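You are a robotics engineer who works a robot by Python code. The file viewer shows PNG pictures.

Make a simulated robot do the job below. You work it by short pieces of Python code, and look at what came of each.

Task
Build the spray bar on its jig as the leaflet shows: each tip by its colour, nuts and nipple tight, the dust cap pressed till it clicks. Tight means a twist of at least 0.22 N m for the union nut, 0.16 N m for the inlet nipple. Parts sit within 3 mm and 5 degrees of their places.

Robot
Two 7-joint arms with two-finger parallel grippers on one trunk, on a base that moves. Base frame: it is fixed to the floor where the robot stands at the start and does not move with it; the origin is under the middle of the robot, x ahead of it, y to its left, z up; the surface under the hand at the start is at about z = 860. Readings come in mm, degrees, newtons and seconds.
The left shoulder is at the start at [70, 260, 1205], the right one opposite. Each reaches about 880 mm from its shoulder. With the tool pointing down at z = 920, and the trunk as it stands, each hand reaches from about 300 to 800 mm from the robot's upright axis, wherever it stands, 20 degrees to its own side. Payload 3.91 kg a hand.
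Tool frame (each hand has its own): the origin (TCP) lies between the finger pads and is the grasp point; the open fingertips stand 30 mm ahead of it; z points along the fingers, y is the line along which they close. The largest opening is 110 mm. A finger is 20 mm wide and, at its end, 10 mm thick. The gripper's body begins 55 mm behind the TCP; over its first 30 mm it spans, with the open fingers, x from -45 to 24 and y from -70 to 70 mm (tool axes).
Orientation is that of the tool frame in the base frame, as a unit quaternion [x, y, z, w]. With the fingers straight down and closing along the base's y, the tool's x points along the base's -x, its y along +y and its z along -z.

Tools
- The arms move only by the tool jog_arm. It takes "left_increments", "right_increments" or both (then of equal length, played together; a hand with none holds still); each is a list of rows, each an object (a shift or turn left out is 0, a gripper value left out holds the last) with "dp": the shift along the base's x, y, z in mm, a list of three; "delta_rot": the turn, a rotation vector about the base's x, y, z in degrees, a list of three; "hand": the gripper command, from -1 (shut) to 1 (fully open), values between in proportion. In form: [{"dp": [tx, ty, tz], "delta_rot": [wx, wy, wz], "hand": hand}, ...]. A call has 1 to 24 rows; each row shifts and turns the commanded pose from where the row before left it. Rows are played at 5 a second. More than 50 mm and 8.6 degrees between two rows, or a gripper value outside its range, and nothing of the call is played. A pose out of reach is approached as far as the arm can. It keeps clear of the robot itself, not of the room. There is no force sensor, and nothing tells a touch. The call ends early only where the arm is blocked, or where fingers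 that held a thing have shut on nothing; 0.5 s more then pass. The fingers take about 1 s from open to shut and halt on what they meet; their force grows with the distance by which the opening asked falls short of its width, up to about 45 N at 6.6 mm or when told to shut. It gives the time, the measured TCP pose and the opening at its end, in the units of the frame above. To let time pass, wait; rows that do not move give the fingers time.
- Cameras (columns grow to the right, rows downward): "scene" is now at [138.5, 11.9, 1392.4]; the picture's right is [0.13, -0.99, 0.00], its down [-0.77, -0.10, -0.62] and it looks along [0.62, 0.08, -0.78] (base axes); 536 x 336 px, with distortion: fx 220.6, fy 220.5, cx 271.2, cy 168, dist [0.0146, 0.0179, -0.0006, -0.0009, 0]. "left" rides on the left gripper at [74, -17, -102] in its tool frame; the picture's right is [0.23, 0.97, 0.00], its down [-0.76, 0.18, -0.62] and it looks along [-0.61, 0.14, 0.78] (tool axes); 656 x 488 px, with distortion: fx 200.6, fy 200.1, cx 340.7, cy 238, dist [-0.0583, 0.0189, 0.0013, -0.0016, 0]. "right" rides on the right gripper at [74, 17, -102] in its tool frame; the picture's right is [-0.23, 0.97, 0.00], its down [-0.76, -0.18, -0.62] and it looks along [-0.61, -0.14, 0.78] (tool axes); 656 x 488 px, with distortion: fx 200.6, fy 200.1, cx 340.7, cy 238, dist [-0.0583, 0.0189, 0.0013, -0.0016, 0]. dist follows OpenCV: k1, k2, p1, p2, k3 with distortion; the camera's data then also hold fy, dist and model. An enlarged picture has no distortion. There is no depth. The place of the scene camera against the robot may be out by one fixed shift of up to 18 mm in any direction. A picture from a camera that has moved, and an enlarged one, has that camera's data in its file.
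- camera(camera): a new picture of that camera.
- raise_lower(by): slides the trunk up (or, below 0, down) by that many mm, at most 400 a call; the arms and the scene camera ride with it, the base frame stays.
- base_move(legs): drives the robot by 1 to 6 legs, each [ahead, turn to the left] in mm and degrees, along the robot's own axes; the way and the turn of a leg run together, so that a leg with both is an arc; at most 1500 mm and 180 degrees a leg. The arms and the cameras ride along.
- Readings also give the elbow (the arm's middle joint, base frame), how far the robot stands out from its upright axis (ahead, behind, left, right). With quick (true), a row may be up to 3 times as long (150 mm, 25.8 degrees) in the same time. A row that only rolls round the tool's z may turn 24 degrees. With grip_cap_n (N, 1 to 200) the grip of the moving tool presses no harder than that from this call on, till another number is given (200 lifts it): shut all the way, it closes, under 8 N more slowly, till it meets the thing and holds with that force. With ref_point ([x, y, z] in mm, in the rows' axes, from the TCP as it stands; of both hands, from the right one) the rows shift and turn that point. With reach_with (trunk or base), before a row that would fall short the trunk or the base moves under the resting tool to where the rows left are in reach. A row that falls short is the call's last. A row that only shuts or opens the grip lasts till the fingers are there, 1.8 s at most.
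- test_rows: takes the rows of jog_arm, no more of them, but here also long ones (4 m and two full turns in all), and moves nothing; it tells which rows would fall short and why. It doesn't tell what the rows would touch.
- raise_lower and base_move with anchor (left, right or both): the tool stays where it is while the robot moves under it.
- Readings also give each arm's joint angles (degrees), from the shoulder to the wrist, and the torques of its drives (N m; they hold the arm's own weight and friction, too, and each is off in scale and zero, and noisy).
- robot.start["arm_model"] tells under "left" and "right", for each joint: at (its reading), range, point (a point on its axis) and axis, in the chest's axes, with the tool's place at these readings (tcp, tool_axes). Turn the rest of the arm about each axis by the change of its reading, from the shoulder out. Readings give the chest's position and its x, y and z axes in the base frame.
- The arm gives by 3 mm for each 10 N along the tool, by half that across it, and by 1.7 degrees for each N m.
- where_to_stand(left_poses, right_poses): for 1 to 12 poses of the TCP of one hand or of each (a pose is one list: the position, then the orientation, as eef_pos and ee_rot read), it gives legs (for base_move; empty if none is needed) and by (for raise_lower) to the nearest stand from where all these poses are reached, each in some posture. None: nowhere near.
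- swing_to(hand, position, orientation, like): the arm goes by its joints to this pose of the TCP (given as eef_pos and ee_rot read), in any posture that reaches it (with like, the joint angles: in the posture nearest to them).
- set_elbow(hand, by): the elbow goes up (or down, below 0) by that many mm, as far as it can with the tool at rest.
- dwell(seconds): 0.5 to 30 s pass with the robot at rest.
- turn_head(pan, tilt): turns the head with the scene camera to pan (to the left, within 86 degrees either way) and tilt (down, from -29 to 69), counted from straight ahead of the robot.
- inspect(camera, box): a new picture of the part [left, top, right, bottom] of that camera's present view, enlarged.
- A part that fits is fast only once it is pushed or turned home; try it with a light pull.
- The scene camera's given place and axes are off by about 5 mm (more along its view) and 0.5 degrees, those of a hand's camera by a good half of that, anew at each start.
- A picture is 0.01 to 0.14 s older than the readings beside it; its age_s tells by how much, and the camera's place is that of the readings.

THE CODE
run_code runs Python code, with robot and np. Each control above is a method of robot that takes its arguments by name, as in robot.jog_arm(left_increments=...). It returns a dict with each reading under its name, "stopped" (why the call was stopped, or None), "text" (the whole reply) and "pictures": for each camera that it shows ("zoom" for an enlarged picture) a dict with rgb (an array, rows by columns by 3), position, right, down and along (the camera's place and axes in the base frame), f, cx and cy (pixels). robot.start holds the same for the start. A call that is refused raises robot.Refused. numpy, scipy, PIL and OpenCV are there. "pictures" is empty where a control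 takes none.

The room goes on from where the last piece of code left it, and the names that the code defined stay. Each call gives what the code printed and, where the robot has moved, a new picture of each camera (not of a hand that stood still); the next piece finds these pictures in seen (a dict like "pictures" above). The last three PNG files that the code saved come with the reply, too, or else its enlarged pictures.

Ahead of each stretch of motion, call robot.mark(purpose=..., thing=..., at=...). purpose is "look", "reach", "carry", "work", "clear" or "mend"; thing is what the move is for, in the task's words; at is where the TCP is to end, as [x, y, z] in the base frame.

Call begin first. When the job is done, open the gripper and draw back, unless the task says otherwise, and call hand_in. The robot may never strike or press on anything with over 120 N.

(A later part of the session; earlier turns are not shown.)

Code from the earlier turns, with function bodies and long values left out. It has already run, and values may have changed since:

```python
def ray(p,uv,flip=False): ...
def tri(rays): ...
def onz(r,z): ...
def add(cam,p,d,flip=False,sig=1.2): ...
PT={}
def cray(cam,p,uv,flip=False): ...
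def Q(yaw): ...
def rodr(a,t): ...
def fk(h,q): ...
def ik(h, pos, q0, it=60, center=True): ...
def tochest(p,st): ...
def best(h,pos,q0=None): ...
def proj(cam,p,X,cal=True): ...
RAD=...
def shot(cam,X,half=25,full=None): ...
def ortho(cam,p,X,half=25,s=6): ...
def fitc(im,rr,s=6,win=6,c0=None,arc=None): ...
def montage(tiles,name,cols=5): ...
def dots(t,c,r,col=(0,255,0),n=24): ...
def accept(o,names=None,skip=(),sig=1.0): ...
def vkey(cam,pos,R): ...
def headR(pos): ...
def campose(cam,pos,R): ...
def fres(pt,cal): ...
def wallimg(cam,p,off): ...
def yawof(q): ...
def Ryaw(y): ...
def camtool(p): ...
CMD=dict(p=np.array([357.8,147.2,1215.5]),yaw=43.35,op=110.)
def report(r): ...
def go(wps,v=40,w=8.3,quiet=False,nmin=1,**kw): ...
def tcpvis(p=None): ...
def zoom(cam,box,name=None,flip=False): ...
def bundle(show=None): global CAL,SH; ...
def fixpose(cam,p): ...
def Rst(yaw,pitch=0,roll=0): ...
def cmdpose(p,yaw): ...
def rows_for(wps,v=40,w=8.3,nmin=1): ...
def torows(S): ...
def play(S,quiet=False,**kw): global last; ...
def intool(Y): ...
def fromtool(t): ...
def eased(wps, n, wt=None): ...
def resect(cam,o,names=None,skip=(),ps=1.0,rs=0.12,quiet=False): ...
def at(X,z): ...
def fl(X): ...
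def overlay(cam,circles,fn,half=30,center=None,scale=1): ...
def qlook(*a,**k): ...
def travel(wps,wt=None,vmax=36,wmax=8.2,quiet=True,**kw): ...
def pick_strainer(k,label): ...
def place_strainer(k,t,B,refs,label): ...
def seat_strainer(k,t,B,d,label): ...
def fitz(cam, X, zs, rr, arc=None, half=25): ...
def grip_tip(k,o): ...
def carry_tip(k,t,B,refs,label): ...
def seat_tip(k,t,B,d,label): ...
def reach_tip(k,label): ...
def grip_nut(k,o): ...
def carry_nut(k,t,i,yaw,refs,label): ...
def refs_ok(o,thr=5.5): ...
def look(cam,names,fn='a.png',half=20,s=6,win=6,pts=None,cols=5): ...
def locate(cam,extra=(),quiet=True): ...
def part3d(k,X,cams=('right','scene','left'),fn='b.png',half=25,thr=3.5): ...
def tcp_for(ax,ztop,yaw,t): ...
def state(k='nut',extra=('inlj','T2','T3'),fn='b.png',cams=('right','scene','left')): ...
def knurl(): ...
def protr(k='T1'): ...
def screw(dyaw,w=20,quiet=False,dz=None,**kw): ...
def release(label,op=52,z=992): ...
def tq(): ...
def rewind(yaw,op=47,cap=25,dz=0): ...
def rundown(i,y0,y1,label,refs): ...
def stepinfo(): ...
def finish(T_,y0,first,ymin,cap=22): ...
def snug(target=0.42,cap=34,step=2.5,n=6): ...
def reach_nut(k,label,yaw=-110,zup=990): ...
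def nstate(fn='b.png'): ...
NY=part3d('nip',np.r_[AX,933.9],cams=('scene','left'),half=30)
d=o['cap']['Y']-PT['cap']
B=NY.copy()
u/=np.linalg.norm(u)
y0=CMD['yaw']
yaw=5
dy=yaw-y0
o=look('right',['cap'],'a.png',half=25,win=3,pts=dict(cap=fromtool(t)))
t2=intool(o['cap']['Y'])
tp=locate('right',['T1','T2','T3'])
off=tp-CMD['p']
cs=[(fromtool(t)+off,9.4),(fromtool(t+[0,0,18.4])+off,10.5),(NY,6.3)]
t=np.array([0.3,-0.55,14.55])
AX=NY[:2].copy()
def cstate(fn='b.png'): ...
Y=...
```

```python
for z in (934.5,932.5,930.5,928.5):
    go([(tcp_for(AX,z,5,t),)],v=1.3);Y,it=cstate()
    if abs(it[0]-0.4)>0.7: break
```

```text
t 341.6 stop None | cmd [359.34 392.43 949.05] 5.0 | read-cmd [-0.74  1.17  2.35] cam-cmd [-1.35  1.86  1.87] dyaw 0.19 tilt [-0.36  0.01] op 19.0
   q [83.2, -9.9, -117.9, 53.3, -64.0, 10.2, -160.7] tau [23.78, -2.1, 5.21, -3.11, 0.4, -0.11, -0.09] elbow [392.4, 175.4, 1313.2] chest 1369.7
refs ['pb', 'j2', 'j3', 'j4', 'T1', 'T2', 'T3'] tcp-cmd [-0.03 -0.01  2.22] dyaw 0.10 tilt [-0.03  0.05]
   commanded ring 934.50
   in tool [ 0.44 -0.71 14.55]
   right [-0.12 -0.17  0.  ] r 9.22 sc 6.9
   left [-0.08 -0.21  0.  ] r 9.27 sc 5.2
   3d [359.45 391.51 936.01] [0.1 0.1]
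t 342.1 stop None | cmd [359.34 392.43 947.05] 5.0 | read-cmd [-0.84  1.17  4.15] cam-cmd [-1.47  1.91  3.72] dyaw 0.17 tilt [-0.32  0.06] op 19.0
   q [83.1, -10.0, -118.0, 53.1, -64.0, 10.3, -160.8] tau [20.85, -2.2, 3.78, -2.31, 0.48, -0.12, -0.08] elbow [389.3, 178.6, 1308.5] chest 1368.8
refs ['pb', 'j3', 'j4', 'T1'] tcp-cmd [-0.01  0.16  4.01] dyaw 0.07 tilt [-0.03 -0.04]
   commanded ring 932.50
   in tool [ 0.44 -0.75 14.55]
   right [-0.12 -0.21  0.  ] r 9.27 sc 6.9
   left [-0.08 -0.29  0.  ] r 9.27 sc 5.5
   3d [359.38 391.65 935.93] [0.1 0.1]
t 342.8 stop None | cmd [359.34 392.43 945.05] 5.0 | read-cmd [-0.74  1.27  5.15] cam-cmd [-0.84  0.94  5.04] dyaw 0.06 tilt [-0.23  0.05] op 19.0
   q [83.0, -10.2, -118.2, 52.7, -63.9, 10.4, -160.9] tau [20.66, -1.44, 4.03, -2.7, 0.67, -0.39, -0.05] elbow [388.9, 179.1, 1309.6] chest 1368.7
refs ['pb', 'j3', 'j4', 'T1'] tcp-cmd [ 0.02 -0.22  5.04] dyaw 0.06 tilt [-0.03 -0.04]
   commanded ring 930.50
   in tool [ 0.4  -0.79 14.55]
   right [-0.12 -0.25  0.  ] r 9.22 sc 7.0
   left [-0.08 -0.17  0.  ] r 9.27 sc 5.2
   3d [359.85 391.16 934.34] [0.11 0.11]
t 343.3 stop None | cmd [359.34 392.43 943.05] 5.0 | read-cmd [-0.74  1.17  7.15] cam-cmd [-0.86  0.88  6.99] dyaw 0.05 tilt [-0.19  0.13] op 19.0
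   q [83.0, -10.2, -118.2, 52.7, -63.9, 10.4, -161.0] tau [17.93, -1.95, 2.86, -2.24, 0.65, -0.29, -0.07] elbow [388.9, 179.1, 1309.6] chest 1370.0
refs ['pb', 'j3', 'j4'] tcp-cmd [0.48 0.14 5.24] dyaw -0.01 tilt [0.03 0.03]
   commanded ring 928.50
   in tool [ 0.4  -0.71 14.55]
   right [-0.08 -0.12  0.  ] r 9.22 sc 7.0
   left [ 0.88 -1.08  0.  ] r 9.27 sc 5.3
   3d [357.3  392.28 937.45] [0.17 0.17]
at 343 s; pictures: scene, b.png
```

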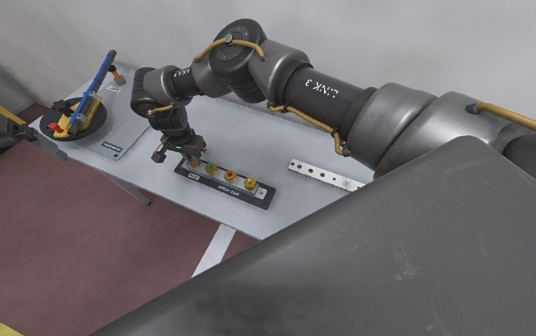

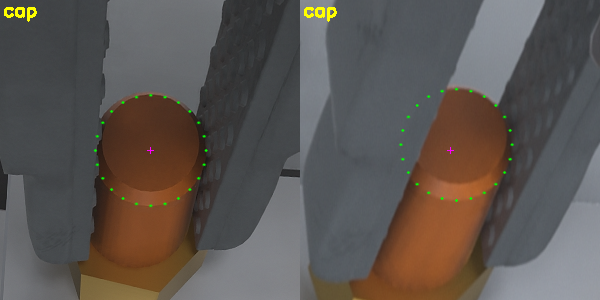

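```python
A=zoom('right',[285,150,395,232])['rgb'];AL=shot('left',np.r_[AX,930],25)['rgb']
robot.mark(purpose='work',thing='light pull on the dust cap',at=fl(np.r_[AX,950.2]))
go([(at(CMD['p'],948.6),),(at(CMD['p'],950.2),)],v=[3,0.8])
print(last['right_eef_pos'])
Bq=zoom('right',[285,150,395,232])['rgb'];BL=shot('left',np.r_[AX,930],25)['rgb']
Y,it=cstate()
montage([A,Bq,np.clip(128+3*(Bq.astype(int)-A),0,255).astype(np.uint8)],'a.png')
```

```text
t 344.3 stop None | cmd [359.34 392.43 950.2 ] 5.0 | read-cmd [-0.64  1.27  0.1 ] cam-cmd [-0.76  0.9  -0.08] dyaw 0.15 tilt [-0.14  0.01] op 19.0
   q [83.2, -10.0, -118.1, 53.3, -64.0, 10.2, -160.7] tau [26.49, -1.04, 6.2, -2.27, 0.04, 0.1, 0.03] elbow [391.3, 175.9, 1309.1] chest 1369.5
[358.7, 393.7, 950.3]
refs ['pb', 'j2', 'j3', 'j4', 'T1', 'T2', 'T3'] tcp-cmd [ 0.   -0.35  0.15] dyaw 0.16 tilt [0.04 0.01]
   commanded ring 935.65
   in tool [ 0.48 -0.74 14.55]
   right [-0.17 -0.21  0.  ] r 9.22 sc 7.1
   left [-0.29  0.12  0.  ] r 9.27 sc 5.0
   3d [360.47 390.95 933.53] [0.11 0.1 ]
at 344 s; pictures: scene, b.png, a.png
```

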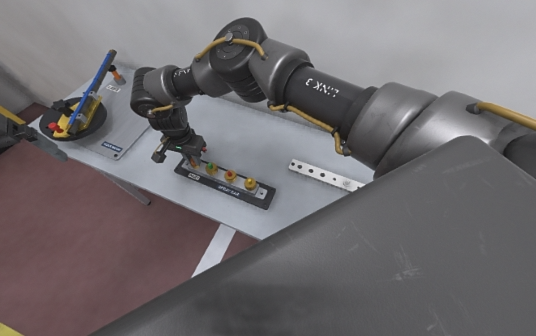

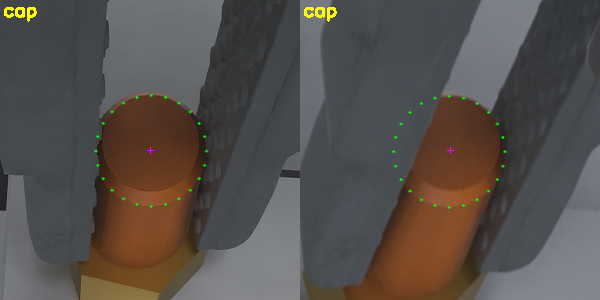

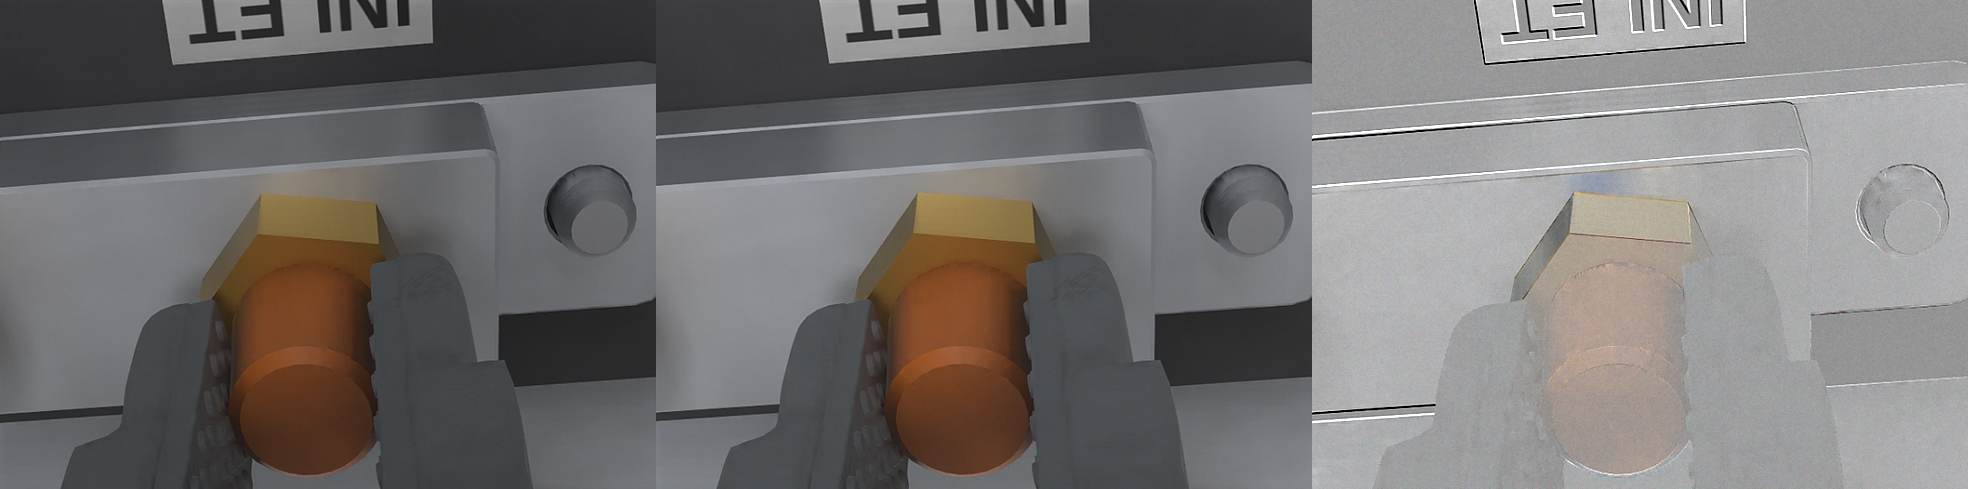

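```python
go([(at(CMD['p'],950.8),)]);print(last['right_eef_pos'])
Cq=zoom('right',[285,150,395,232])['rgb']
montage([Cq,np.clip(128+3*(Cq.astype(int)-Bq),0,255).astype(np.uint8)],'a.png')
held=last['right_eef_pos'][2]<950.65 and last['right_joint torques'][0]>26.0
print('held',held)
if held:
    robot.mark(purpose='clear',thing='dust cap',at=[365,330,1060])
    go([(at(CMD['p'],949),),(None,None,40)],quiet=True)
    travel([(at(CMD['p'],990),5,60),([365,330,1060],0,100)],wt=[1.2,2],vmax=30,quiet=False)
    zoom('right',[170,90,470,260],'b.png',True)
    zoom('scene',[168,143,283,215],'c.png')
```

```text
t 344.6 stop None | cmd [359.34 392.43 950.8 ] 5.0 | read-cmd [-0.64  1.27 -0.5 ] cam-cmd [-0.7   0.98 -0.7 ] dyaw 0.14 tilt [-0.16 -0.05] op 19.0
   q [83.2, -10.0, -118.1, 53.3, -64.0, 10.2, -160.6] tau [26.17, -1.55, 6.1, -3.12, 0.29, -0.11, -0.09] elbow [391.3, 175.9, 1309.1] chest 1369.5
[358.7, 393.7, 950.3]
held True
t 347.9 stop None | cmd [ 365.  330. 1060.] 0.0 | read-cmd [-1.2  0.3 -0.2] cam-cmd [-1.81  0.16  0.46] dyaw 0.19 tilt [-0.26  0.01] op 100.2
   q [96.0, 3.6, -110.8, 85.8, -69.9, 7.5, -140.6] tau [23.99, -0.14, 7.27, -2.29, -0.03, 0.03, -0.11] elbow [463.0, 129.1, 1400.5] chest 1371.5
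at 348 s; pictures: scene, right, a.png, b.png, c.png
```

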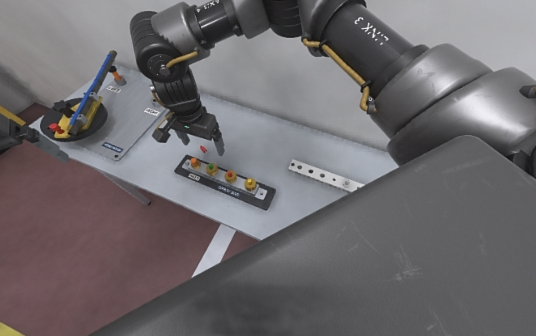

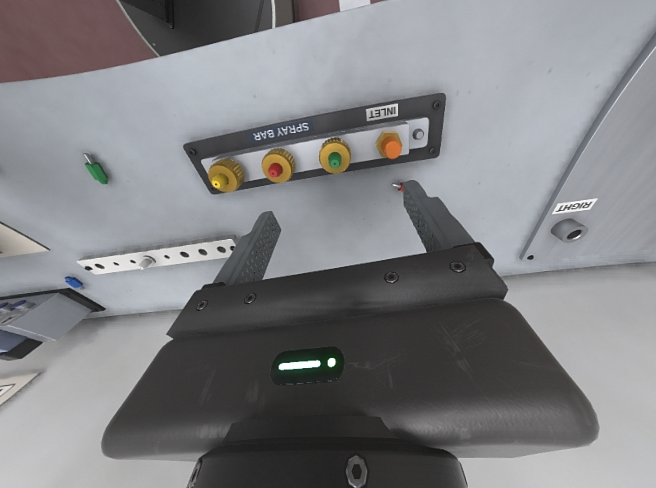

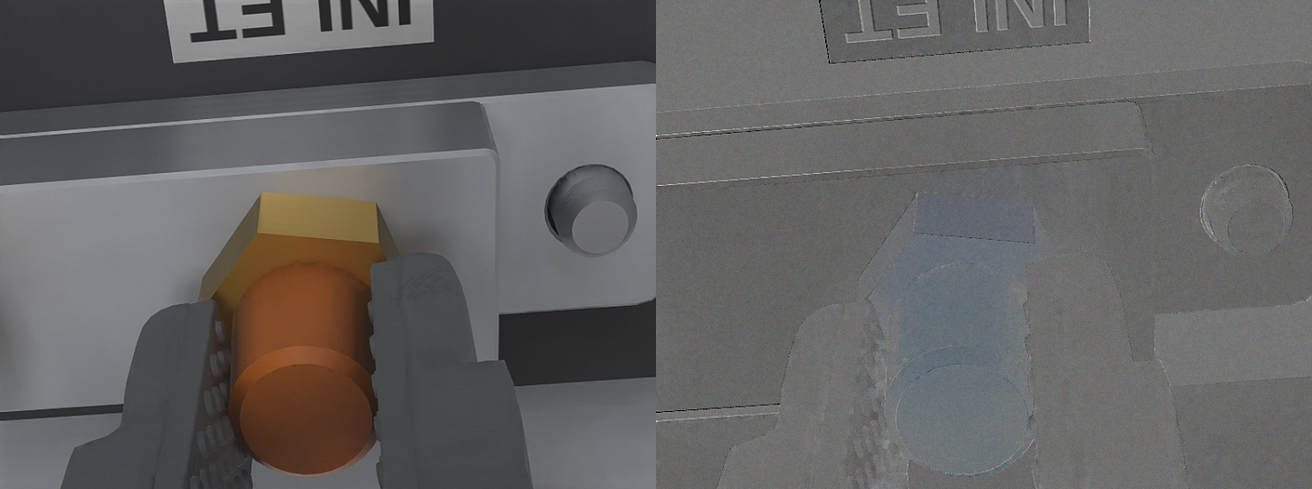

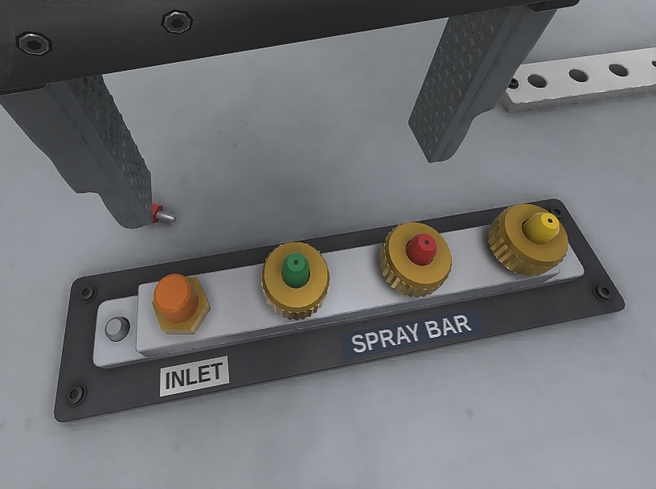

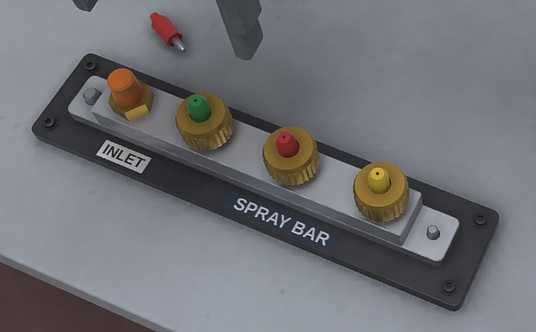

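```python
locate('right');locate('scene');locate('left')
RAD['captop']=(7.5,8.4)
print('cap');part3d('captop',np.r_[AX,937.3],fn='a.png',half=32)
for i in (1,2,3):
    cams=('right','scene','left') if i==1 else ('right','scene')
    print('nut',i,PT['B%dj'%i][:2]);part3d('nuto',at(PT['B%dj'%i],932.8),cams=cams,half=28)
    print('tip',i);part3d('T%d'%i,PT['T%d'%i],cams=cams)
zoom('right',[0,130,260,324],'c.png',True);
```

```text
refs ['pb', 'j1', 'j2', 'j3', 'j4'] tcp-cmd [-0.85 -0.68 -0.59] dyaw 0.12 tilt [-0.04 -0.05]
cap
   right [ 0.46 -0.04  0.  ] r 8.40 sc 7.7
   scene [0.29 0.29 0.  ] r 8.21 sc 7.2
   left [ 0.21 -0.04  0.  ] r 8.04 sc 6.6
   3d [359.31 391.84 937.55] [0.17 0.08 0.18]
nut 1 [354.62 327.46]
   right [ 0.04 -0.04  0.  ] r 16.87 sc 11.6
   scene [ 0.21 -0.42  0.  ] r 16.91 sc 7.3
   left [ 0.08 -0.21  0.  ] r 16.95 sc 7.7
   3d [354.84 327.21 932.62] [0.22 0.18 0.03]
tip 1
   right [-0.12 -0.04  0.  ] r 1.23 sc 11.2
   scene [-0.04 -0.38  0.  ] r 1.14 sc 10.1
   left [-0.08 -0.12  0.  ] r 1.23 sc 11.0
   3d [355.45 327.31 948.81] [0.17 0.14 0.04]
nut 2 [350.11 257.75]
   right [0.12 0.12 0.  ] r 16.87 sc 12.3
   scene [ 0.25 -0.25  0.  ] r 16.95 sc 8.6
   3d [350.43 257.63 932.48] [0.14 0.14]
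tip 2
   right [0.   0.21 0.  ] r 1.23 sc 13.1
   scene [ 0.25 -0.29  0.  ] r 1.14 sc 10.3
   3d [349.95 258.17 948.56] [0.2 0.2]
nut 3 [345.62 188.03]
   right [0.04 0.46 0.  ] r 16.87 sc 12.2
   scene [ 0.38 -0.12  0.  ] r 16.91 sc 9.7
   3d [345.99 188.01 932.33] [0.23 0.23]
tip 3
   right [0.17 0.42 0.  ] r 1.23 sc 19.2
   scene [ 0.38 -0.29  0.  ] r 1.18 sc 16.8
   3d [345.63 188.17 948.4 ] [0.18 0.18]
at 348 s; pictures: a.png, b.png, c.png
```

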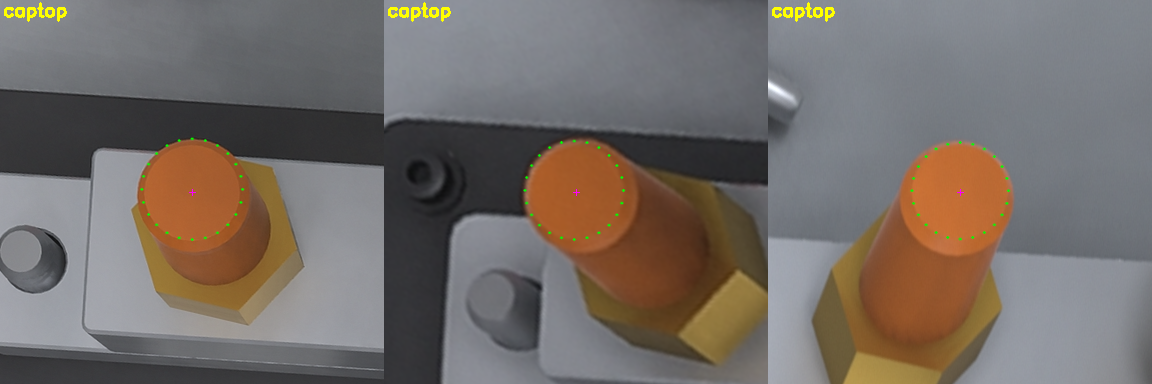

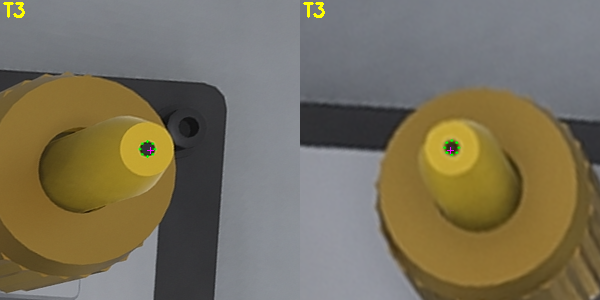

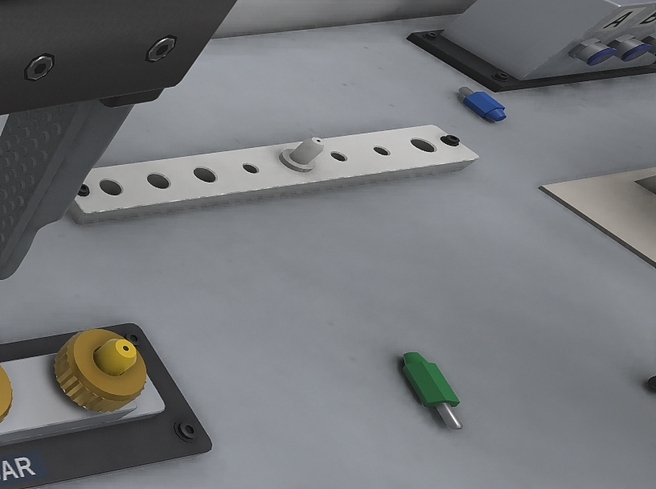

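Request:
hand_in()

```text
Handed in.
```

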